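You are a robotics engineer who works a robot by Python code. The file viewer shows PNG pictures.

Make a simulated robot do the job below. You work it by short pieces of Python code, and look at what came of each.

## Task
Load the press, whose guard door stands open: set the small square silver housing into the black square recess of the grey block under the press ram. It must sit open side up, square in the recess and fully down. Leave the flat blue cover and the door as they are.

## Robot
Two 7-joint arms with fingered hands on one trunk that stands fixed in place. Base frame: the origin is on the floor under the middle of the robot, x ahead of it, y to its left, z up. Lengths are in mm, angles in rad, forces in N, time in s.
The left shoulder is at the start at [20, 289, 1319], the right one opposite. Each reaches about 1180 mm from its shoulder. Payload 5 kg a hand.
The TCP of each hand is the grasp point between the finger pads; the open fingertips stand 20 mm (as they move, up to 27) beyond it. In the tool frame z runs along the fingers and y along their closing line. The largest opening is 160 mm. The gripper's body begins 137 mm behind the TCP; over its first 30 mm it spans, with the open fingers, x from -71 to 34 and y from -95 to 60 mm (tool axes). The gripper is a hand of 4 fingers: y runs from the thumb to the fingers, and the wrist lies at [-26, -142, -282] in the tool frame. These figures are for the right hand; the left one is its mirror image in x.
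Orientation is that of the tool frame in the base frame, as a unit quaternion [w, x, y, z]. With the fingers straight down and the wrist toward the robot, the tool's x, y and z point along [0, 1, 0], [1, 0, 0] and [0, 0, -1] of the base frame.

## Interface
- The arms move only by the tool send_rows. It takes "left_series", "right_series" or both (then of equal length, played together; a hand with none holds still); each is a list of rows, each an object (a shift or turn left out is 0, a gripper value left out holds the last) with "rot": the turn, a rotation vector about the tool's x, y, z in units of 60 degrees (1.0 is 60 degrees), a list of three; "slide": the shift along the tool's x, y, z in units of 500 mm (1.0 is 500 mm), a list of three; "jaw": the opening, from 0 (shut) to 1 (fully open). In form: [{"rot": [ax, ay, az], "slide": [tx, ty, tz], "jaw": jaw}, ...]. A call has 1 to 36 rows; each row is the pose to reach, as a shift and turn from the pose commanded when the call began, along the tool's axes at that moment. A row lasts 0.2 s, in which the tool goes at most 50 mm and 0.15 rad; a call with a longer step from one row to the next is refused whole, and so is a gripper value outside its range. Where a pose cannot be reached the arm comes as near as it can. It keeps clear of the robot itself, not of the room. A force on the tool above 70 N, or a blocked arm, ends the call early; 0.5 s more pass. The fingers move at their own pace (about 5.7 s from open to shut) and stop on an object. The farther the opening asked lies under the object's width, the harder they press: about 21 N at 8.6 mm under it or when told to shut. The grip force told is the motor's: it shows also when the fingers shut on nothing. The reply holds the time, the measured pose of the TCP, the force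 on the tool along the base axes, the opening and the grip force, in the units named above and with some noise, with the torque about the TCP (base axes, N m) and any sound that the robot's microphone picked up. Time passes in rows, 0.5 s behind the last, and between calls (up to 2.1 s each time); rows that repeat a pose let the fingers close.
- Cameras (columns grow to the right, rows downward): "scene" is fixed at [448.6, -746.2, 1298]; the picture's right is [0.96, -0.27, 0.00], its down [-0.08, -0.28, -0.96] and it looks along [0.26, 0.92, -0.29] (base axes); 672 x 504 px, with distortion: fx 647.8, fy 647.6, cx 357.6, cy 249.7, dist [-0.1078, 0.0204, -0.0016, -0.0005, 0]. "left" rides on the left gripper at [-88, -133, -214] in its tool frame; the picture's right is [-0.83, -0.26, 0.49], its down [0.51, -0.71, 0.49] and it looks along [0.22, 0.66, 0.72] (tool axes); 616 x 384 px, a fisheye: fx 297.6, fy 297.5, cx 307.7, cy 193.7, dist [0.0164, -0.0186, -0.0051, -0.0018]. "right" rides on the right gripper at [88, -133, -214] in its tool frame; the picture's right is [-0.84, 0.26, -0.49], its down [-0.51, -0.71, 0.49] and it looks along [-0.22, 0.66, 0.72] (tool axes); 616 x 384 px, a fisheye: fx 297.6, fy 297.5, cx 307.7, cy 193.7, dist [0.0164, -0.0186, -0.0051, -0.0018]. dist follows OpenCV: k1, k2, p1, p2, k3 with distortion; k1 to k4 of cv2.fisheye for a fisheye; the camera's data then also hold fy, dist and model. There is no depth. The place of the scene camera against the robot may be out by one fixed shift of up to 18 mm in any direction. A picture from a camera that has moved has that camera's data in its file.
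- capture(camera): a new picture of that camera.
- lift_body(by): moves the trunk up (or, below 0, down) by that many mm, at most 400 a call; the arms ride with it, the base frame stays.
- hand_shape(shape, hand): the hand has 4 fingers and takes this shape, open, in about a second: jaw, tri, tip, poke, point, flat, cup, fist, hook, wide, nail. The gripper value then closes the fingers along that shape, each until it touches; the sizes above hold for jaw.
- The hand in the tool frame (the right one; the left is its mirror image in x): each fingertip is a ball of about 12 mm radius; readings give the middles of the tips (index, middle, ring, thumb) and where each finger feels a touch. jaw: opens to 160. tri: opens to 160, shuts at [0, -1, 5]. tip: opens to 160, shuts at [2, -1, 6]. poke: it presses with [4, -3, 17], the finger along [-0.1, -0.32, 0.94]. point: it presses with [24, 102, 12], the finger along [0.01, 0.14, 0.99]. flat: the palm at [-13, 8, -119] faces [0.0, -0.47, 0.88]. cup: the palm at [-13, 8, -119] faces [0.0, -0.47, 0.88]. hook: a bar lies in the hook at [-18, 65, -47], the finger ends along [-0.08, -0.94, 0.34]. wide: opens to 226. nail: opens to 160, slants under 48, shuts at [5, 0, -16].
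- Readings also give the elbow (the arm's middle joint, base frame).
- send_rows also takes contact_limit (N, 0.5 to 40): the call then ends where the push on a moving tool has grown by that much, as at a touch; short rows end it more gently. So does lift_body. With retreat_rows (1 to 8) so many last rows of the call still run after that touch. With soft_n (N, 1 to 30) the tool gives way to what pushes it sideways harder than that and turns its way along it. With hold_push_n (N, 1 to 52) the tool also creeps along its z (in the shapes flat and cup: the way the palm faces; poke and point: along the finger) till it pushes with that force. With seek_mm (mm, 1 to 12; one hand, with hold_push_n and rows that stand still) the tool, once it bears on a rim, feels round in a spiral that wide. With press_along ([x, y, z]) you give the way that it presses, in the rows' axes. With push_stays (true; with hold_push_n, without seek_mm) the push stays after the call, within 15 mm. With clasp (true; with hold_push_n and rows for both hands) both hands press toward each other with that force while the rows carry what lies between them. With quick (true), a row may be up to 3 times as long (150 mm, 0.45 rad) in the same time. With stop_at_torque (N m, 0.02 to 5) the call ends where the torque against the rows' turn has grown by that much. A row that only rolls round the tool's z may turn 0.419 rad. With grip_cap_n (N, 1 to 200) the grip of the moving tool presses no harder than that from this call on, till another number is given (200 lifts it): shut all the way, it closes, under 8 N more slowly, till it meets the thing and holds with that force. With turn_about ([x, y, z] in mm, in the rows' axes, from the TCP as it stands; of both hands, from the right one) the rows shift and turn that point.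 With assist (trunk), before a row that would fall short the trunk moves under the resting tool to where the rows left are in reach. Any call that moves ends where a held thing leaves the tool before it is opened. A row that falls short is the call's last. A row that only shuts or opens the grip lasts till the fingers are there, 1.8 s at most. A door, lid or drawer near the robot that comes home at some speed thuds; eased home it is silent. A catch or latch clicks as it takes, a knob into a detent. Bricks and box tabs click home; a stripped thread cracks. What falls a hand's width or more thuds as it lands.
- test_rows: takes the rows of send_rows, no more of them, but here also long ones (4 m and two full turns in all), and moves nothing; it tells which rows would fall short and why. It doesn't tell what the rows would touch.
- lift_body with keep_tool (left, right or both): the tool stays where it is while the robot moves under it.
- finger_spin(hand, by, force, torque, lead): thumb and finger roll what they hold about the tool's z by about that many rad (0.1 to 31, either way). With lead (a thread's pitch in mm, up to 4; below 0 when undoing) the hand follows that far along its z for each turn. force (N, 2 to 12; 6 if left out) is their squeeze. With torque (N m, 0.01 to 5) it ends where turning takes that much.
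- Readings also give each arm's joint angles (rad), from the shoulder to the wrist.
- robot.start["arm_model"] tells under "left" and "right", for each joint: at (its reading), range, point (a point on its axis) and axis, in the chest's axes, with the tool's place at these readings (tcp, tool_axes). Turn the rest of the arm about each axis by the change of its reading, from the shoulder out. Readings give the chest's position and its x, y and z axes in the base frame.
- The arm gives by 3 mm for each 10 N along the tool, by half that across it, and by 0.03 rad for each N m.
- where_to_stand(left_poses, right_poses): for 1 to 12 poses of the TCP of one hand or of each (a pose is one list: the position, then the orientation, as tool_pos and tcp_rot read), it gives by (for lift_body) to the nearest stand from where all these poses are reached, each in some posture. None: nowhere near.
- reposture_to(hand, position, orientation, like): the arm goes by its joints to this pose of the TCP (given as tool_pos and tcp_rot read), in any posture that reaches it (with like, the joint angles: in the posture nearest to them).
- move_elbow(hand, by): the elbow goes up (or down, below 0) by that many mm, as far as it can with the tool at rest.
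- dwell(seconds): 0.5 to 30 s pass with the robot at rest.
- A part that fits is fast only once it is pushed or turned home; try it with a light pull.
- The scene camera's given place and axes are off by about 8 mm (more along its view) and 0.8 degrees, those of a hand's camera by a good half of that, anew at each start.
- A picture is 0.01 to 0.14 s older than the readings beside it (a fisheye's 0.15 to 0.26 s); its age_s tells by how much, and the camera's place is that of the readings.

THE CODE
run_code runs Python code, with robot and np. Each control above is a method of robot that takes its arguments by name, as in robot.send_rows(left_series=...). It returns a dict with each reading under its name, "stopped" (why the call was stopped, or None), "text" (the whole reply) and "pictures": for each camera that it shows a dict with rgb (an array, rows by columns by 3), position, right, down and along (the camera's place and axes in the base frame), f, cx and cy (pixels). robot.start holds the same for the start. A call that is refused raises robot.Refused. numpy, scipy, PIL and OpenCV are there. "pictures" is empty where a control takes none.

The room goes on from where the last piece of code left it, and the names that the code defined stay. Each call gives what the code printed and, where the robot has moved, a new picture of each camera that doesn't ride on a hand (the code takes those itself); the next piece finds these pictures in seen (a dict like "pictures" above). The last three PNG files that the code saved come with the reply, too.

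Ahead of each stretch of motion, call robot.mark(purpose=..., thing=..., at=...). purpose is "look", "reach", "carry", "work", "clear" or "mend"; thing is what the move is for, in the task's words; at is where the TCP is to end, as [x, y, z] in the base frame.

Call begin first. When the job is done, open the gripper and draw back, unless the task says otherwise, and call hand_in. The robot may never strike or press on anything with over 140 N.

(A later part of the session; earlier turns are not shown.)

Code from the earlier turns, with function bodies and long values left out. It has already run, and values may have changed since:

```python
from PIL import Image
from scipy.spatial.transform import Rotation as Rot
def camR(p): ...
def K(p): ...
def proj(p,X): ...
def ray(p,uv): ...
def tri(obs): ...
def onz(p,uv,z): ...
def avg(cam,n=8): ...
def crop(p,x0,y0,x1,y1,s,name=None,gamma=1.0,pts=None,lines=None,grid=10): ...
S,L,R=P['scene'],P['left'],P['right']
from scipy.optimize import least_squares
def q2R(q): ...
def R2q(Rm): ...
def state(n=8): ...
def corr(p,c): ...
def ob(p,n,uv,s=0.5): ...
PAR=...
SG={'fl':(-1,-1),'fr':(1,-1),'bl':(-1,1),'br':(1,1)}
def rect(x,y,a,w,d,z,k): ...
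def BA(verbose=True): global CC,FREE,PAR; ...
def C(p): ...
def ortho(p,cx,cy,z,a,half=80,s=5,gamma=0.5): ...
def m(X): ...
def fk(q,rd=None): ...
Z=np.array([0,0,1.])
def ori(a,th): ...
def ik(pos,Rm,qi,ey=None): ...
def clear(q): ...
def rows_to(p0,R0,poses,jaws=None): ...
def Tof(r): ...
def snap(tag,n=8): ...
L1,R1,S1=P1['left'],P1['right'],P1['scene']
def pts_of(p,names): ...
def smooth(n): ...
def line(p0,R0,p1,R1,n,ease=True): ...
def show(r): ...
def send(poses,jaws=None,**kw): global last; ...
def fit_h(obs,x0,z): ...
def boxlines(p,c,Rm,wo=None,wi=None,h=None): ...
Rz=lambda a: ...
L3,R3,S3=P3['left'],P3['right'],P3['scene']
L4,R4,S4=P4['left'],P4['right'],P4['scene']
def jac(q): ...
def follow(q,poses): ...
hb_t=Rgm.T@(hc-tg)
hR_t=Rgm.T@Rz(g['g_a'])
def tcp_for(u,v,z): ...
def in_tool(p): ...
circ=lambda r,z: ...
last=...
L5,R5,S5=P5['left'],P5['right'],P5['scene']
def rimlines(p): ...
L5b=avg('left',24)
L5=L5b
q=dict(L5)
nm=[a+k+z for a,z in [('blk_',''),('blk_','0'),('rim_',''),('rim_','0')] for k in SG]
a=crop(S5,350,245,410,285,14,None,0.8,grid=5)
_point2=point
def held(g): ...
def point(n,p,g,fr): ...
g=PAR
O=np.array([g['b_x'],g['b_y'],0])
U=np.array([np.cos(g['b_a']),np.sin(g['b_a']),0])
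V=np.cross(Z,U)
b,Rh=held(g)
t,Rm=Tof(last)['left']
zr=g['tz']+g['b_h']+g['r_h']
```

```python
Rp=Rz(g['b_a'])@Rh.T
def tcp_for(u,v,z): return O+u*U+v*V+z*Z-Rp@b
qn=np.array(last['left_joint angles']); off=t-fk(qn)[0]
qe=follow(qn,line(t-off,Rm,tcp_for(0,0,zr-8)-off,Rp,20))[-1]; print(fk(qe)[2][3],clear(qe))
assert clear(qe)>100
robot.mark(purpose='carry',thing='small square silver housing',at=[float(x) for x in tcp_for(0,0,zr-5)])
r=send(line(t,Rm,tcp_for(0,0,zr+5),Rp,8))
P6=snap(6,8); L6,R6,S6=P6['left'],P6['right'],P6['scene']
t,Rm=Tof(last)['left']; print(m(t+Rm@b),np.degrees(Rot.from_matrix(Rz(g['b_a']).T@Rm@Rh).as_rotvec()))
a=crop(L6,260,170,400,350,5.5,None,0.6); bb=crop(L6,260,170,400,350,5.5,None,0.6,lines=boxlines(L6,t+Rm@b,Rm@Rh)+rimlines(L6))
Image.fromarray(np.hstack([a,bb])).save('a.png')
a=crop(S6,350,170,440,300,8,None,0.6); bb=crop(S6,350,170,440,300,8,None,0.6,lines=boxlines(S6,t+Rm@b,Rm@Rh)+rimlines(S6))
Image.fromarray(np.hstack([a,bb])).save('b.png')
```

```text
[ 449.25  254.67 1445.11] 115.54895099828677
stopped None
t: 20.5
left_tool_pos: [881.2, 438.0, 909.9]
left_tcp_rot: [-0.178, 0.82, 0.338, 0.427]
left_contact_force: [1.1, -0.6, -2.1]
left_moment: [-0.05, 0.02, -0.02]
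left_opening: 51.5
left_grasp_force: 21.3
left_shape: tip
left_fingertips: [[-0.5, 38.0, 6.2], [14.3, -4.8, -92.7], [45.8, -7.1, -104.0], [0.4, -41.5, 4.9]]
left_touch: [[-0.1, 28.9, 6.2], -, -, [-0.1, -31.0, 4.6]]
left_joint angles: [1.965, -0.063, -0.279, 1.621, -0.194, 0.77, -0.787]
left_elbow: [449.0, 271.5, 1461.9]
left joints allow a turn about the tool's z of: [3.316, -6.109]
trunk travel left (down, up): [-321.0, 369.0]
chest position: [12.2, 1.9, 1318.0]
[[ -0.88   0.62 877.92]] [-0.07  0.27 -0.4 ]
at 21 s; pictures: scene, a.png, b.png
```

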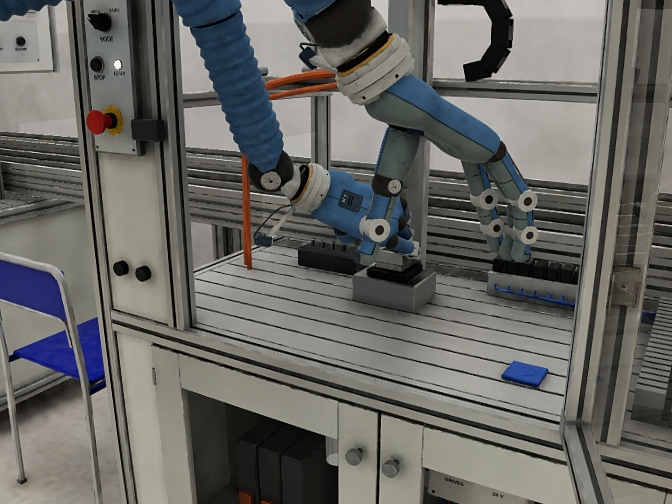

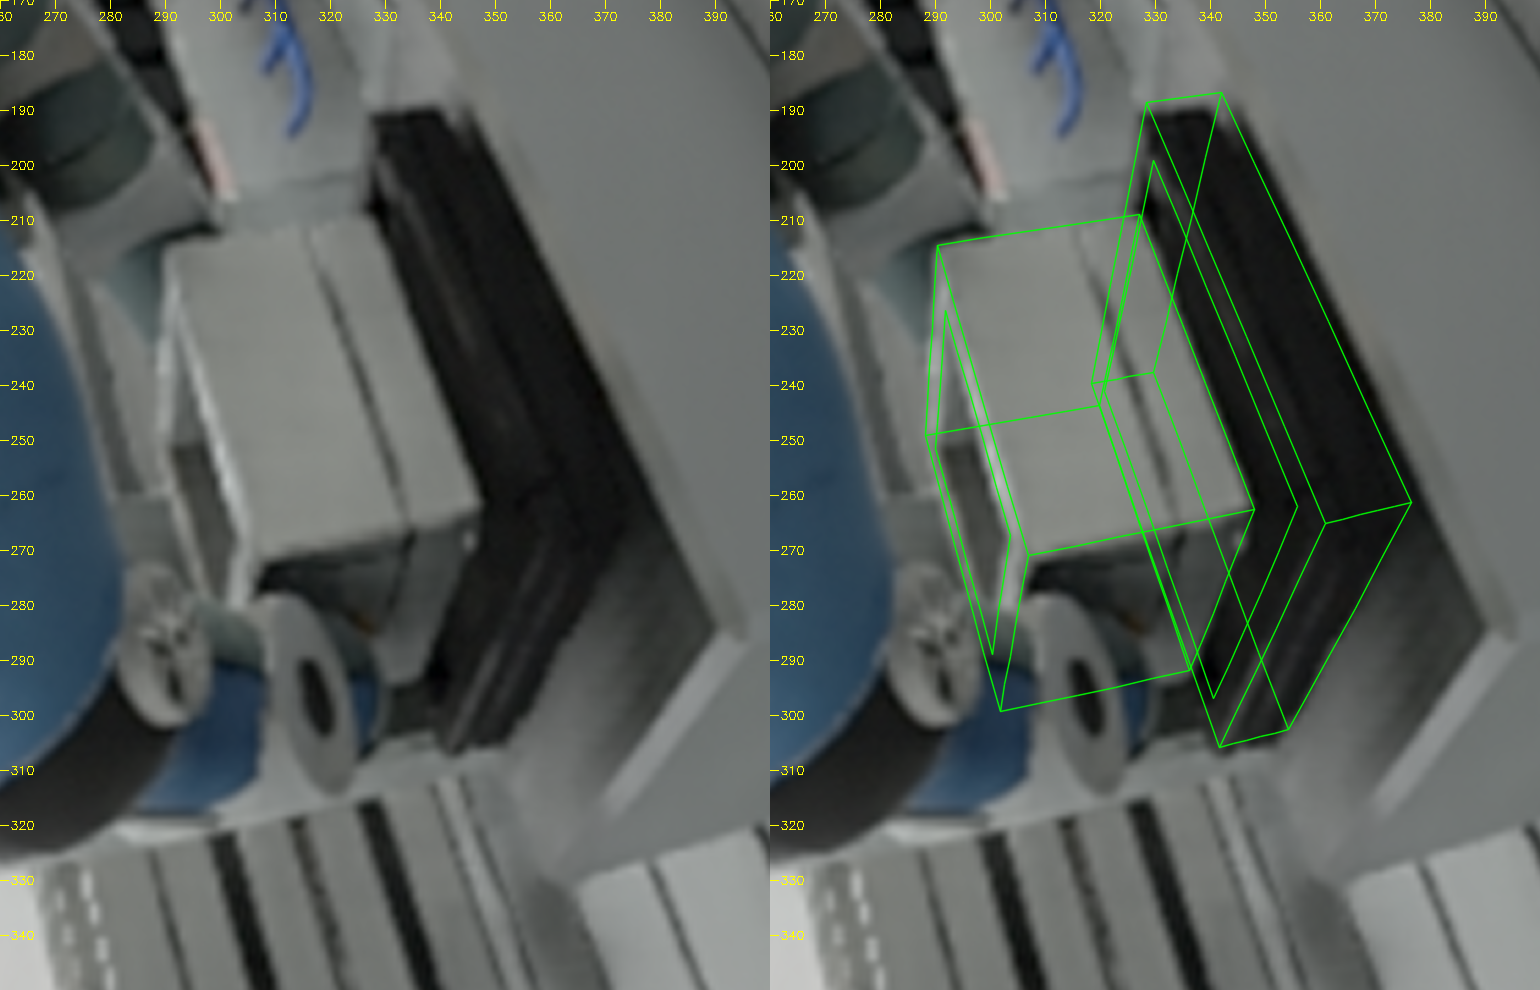

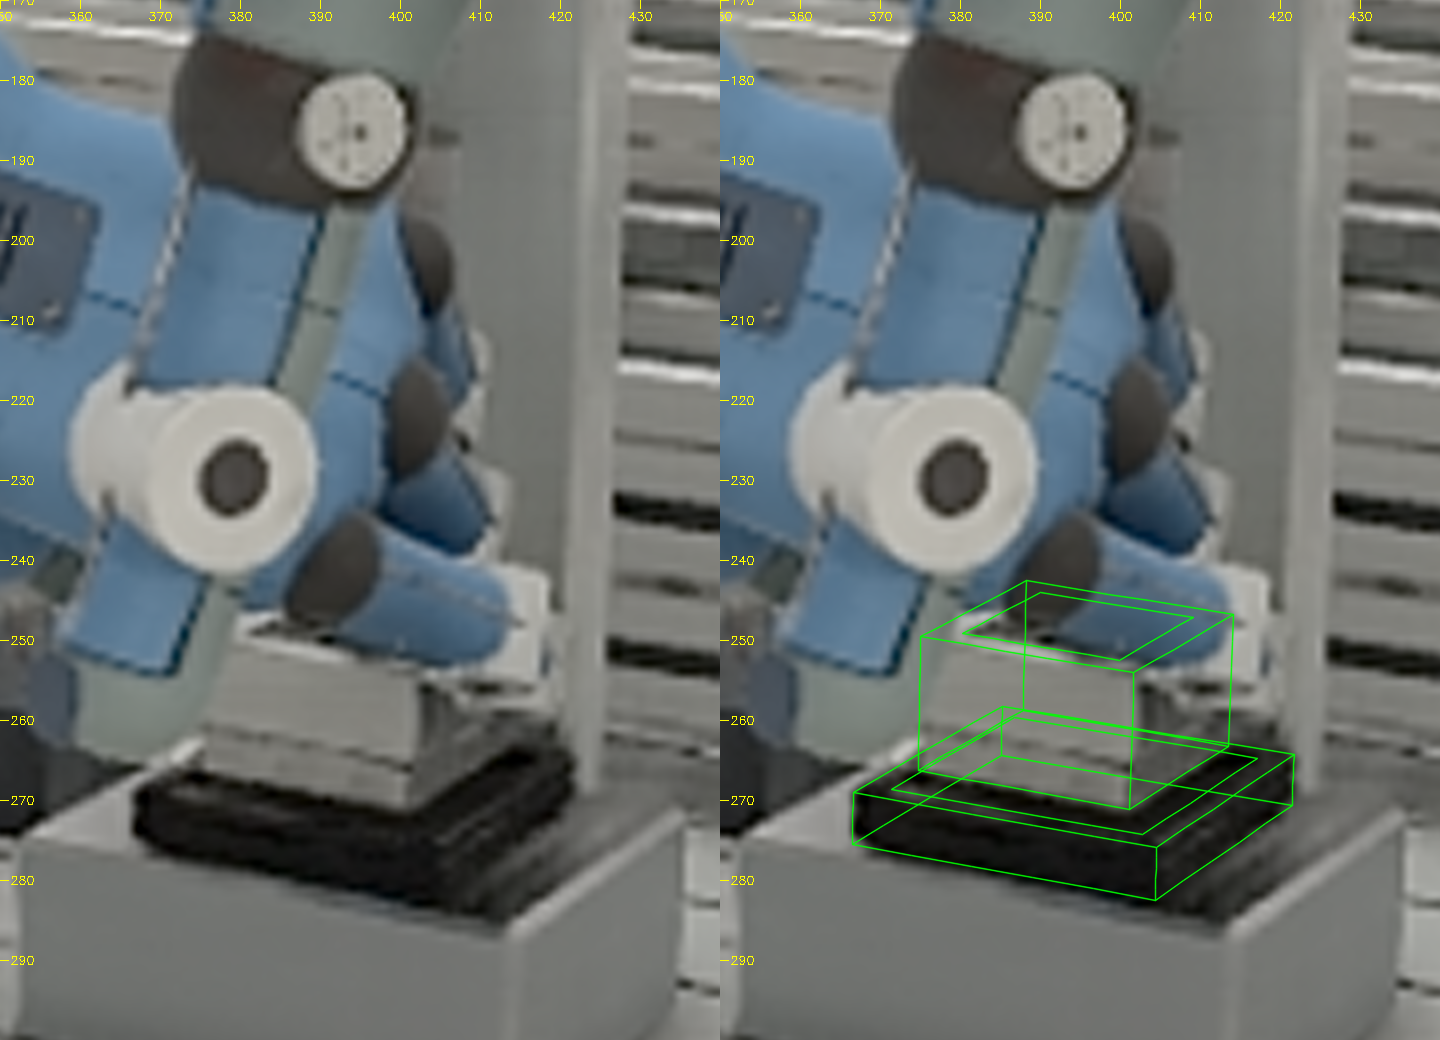

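```python
r=send(line(t,Rm,tcp_for(-0.6,0,zr-17),Rp,14,ease=False),contact_limit=5)
P7=snap(7,8); L7,R7,S7=P7['left'],P7['right'],P7['scene']
t,Rm=Tof(last)['left']; print(m(t+Rm@b),np.degrees(Rot.from_matrix(Rz(g['b_a']).T@Rm@Rh).as_rotvec()))
a=crop(L7,260,170,400,350,5.5,None,0.5); bb=crop(L7,260,170,400,350,5.5,None,0.6,lines=boxlines(L7,t+Rm@b,Rm@Rh)+rimlines(L7))
Image.fromarray(np.hstack([a,bb])).save('a.png')
a=crop(S7,350,220,440,300,9,None,0.5); bb=crop(S7,350,220,440,300,9,None,0.6,lines=boxlines(S7,t+Rm@b,Rm@Rh)+rimlines(S7))
Image.fromarray(np.hstack([a,bb])).save('b.png')
```

```text
stopped stopped in row 9 (left hand): the force on the tool changed by as much as was asked; the commanded pose now lies on the row's line, as far along as the tool got
t: 22.9
left_tool_pos: [880.3, 437.7, 900.8]
left_tcp_rot: [-0.178, 0.818, 0.342, 0.426]
left_contact_force: [-0.2, -0.2, 0.0]
left_moment: [0.0, -0.06, -0.02]
left_opening: 51.5
left_grasp_force: 20.8
left_shape: tip
left_fingertips: [[-0.5, 38.0, 6.2], [14.3, -4.8, -92.7], [45.8, -7.1, -104.0], [1.3, -41.4, 5.1]]
left_touch: [[0.5, 29.2, 7.0], -, -, [0.2, -31.4, 4.9]]
left_joint angles: [1.95, -0.068, -0.279, 1.614, -0.175, 0.775, -0.791]
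left_elbow: [447.5, 266.8, 1453.2]
left joints allow a turn about the tool's z of: [3.316, -6.109]
trunk travel left (down, up): [-321.0, 369.0]
chest position: [12.0, 1.6, 1318.0]
stopped in row 9 (left hand): the force on the tool changed by as much as was asked; the commanded pose now lies on the row's line, as far along as the tool got
[[ -1.24  -0.27 868.82]] [-0.15  0.07  0.08]
at 23 s; pictures: scene, a.png, b.png
```

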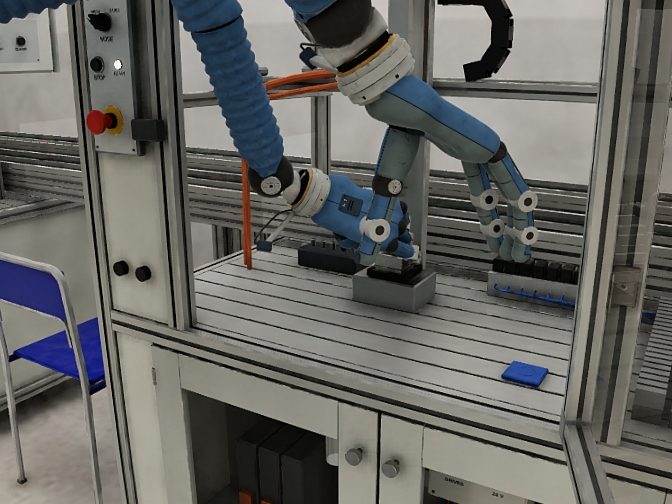

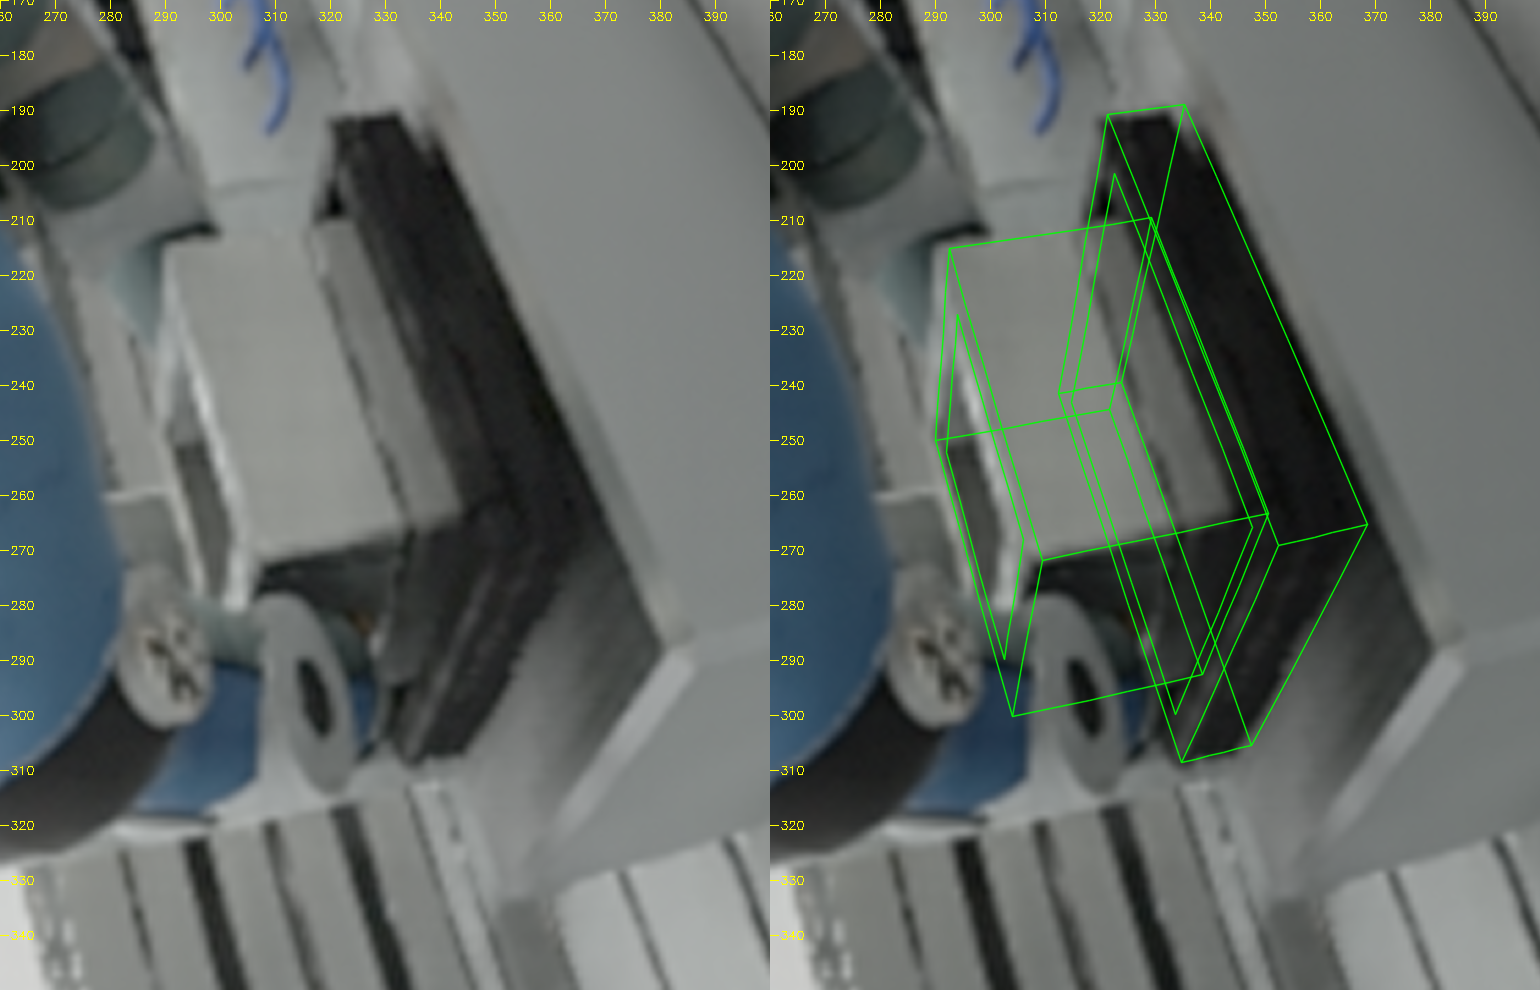

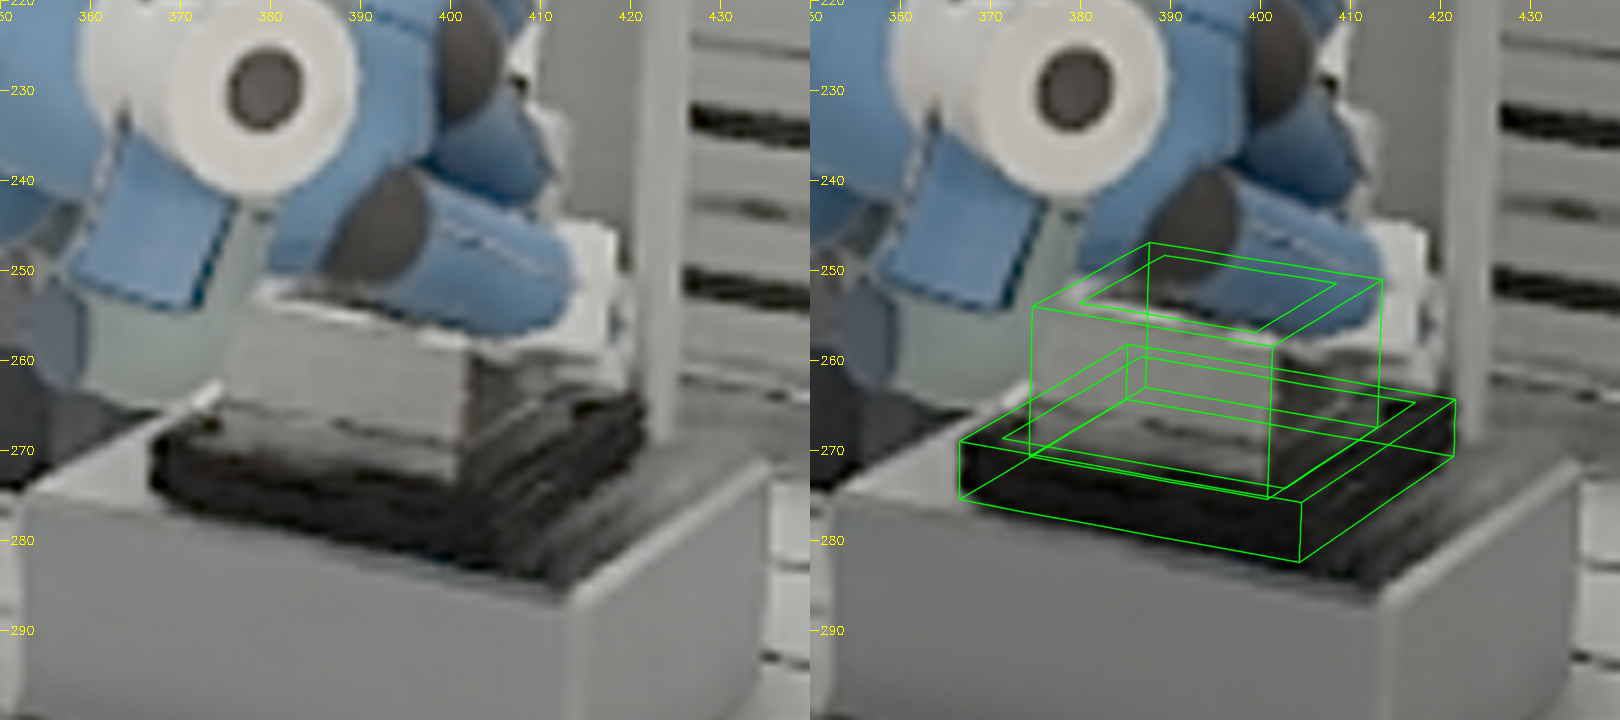

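```python
pend=O+25*U-245*V+930*Z
qn=np.array(last['left_joint angles']); off=t-fk(qn)[0]
def back_path(t,Rm,n=12):
    d=pend-t; out=[]
    for s in smooth(n):
        k=np.clip((s-0.2)/0.8,0,1); k=k*k*(3-2*k)
        out.append((t+V*(d@V)*s+U*(d@U)*k+Z*d[2]*s,Rm))
    return out
qs=follow(qn,[(p-off,Rr) for p,Rr in back_path(t,Rm)]); print(qs[-1],[round(clear(q)) for q in qs])
print(robot.test_rows(left_series=rows_to(t,Rm,back_path(t,Rm)))['text'])
robot.mark(purpose='clear',thing='small square silver housing',at=[float(x) for x in pend])
last=robot.send_rows(left_series=[{'jaw':0.56}]); show(last)
if last['left_opening']>75:
    t,Rm=Tof(last)['left']
    r=send(back_path(t,Rm),[0.56]*3+[1.0]*9)
P8=snap(8,12); L8,R8,S8=P8['left'],P8['right'],P8['scene']
a=crop(R8,10,50,100,140,9,None,0.6); bb=crop(S8,350,220,440,310,9,None,0.6)
Image.fromarray(np.hstack([a,bb])).save('a.png')
crop(L8,0,0,616,384,2.5,'b.png',0.7,grid=20)
```

```text
[ 2.16 -0.45 -0.07  2.08  0.23  0.95 -0.85] [107, 114, 120, 123, 125, 130, 140, 154, 168, 181, 189, 192]
every row is in reach
left fingertips at the last pose, as now bent (base frame): [[761.0, 227.0, 927.0], [679.0, 204.0, 997.0], [683.0, 212.0, 1029.0], [704.0, 281.0, 929.0]]
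stopped None
t: 24.4
left_tool_pos: [879.9, 437.5, 900.4]
left_tcp_rot: [-0.179, 0.818, 0.342, 0.426]
left_contact_force: [0.1, -1.2, 0.1]
left_mean force: [0.02, 0.2, -0.11]
left_moment: [0.01, 0.0, 0.01]
left_opening: 90.7
left_grasp_force: 0.0
left_shape: tip
left_fingertips: [[0.1, 57.0, 7.1], [14.8, -6.2, -73.9], [45.3, -10.9, -87.2], [-0.1, -59.2, 5.2]]
left_joint angles: [1.948, -0.07, -0.281, 1.614, -0.171, 0.775, -0.791]
left_elbow: [447.5, 266.8, 1453.2]
left joints allow a turn about the tool's z of: [3.316, -6.109]
trunk travel left (down, up): [-321.0, 369.0]
chest position: [11.9, 1.5, 1318.0]
stopped None
t: 27.3
left_tool_pos: [730.4, 249.0, 932.5]
left_tcp_rot: [-0.178, 0.819, 0.342, 0.426]
left_contact_force: [0.2, 1.1, 0.3]
left_moment: [-0.02, 0.03, -0.01]
left_opening: 147.6
left_grasp_force: 0.1
left_shape: tip
left_fingertips: [[-1.6, 87.0, 6.0], [14.8, -6.2, -73.9], [45.3, -10.9, -87.2], [0.1, -93.2, 3.2]]
left_joint angles: [2.145, -0.154, 0.126, 2.072, 0.265, 1.045, -1.216]
left_elbow: [410.0, 217.8, 1527.7]
left joints allow a turn about the tool's z of: [1.571, -2.618]
trunk travel left (down, up): [-321.0, 369.0]
chest position: [11.1, 0.9, 1317.7]
at 29 s; pictures: scene, a.png, b.png
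```

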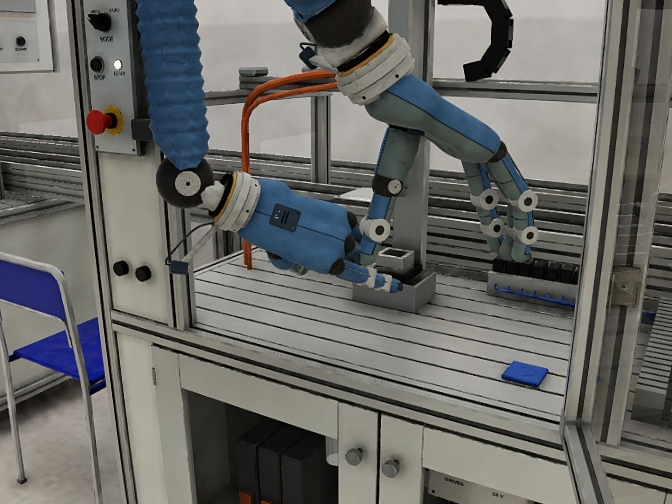

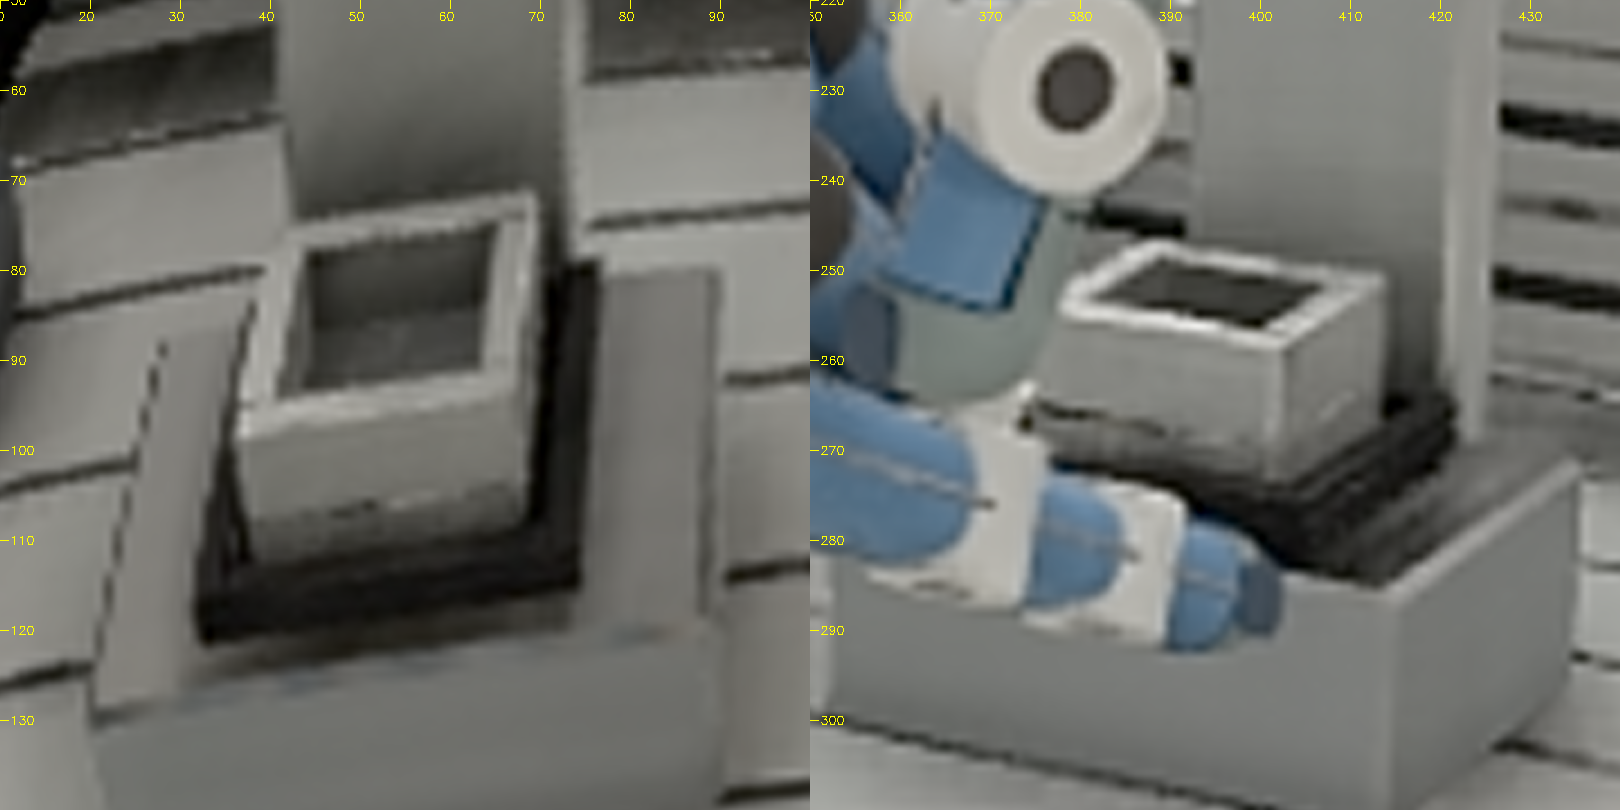

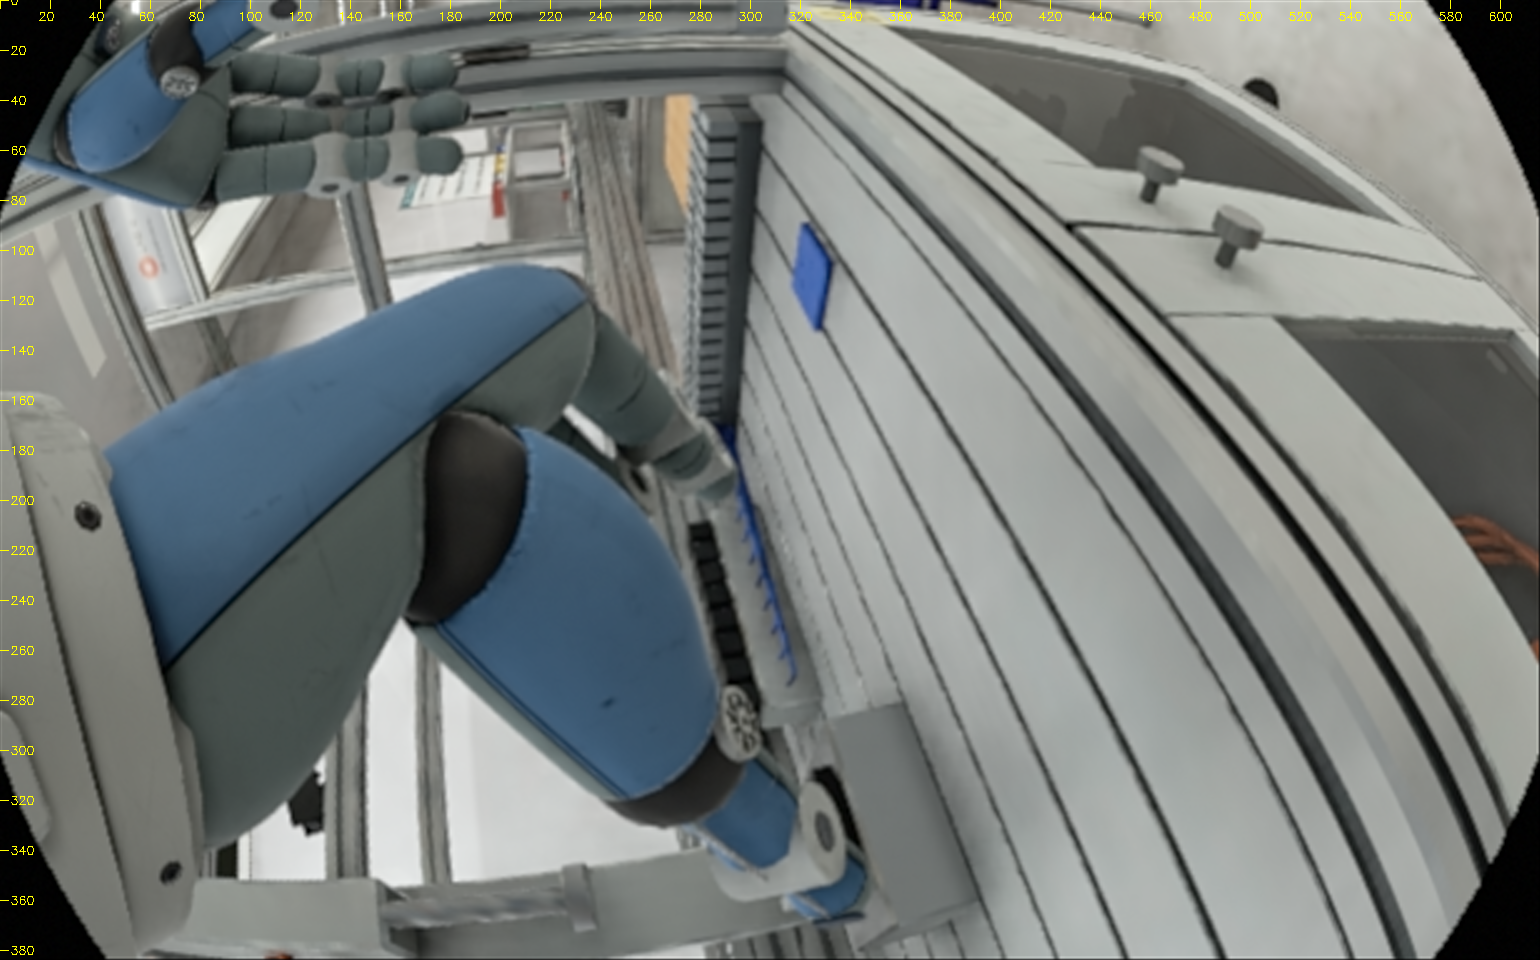

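```python
o=[(R8,'hi_bl',(44.3,78.3)),(R8,'hi_br',(65.6,74.5)),(R8,'hi_fr',(63.4,90.8)),(R8,'hi_fl',(40.7,94.2)),(R8,'ho_br',(69.7,70.7)),(R8,'ho_fl',(36,98.7)),
(S8,'hi_bl',(387.7,248.4)),(S8,'hi_br',(408.5,251.3)),(S8,'hi_fr',(400,256.6)),(S8,'hi_fl',(380.5,253.3)),(S8,'ho_br',(414,250.6)),(S8,'ho_fr',(402,258.6))]
def f(x):
    Rr=Rz(g['b_a'])@Rot.from_rotvec(x[3:]).as_matrix(); c=O+x[0]*U+x[1]*V+x[2]*Z
    return np.concatenate([proj(C(p),c+Rr@rect(0,0,0,*([g['h_wi'] if n[1]=='i' else g['h_wo']]*2),g['h_h'],n[3:5]))[0]-uv for p,n,uv in o])
s=least_squares(f,[0,0,869,0,0,0],x_scale=[1,1,1,.02,.02,.02]); print(s.x[:3],np.degrees(s.x[3:]),'rim',zr,'rms',s.fun.std())
def blue(p):
    a=p['rgb'][350:395,490:560]; k=(a[...,2]-a[...,0])>50; return np.argwhere(k).mean(0),k.sum()
print(blue(S),blue(S8))
```

```text
[ -1.46   1.4  868.76] [-0.18 -0.1   1.56] rim 874.0920024235382 rms 0.43150652880575224
(array([22.73, 34.86]), np.int64(706)) (array([22.68, 34.84]), np.int64(713))
at 29 s; pictures: none, as the robot has not moved
```

Request:
hand_in()

```text
Handed in.
```

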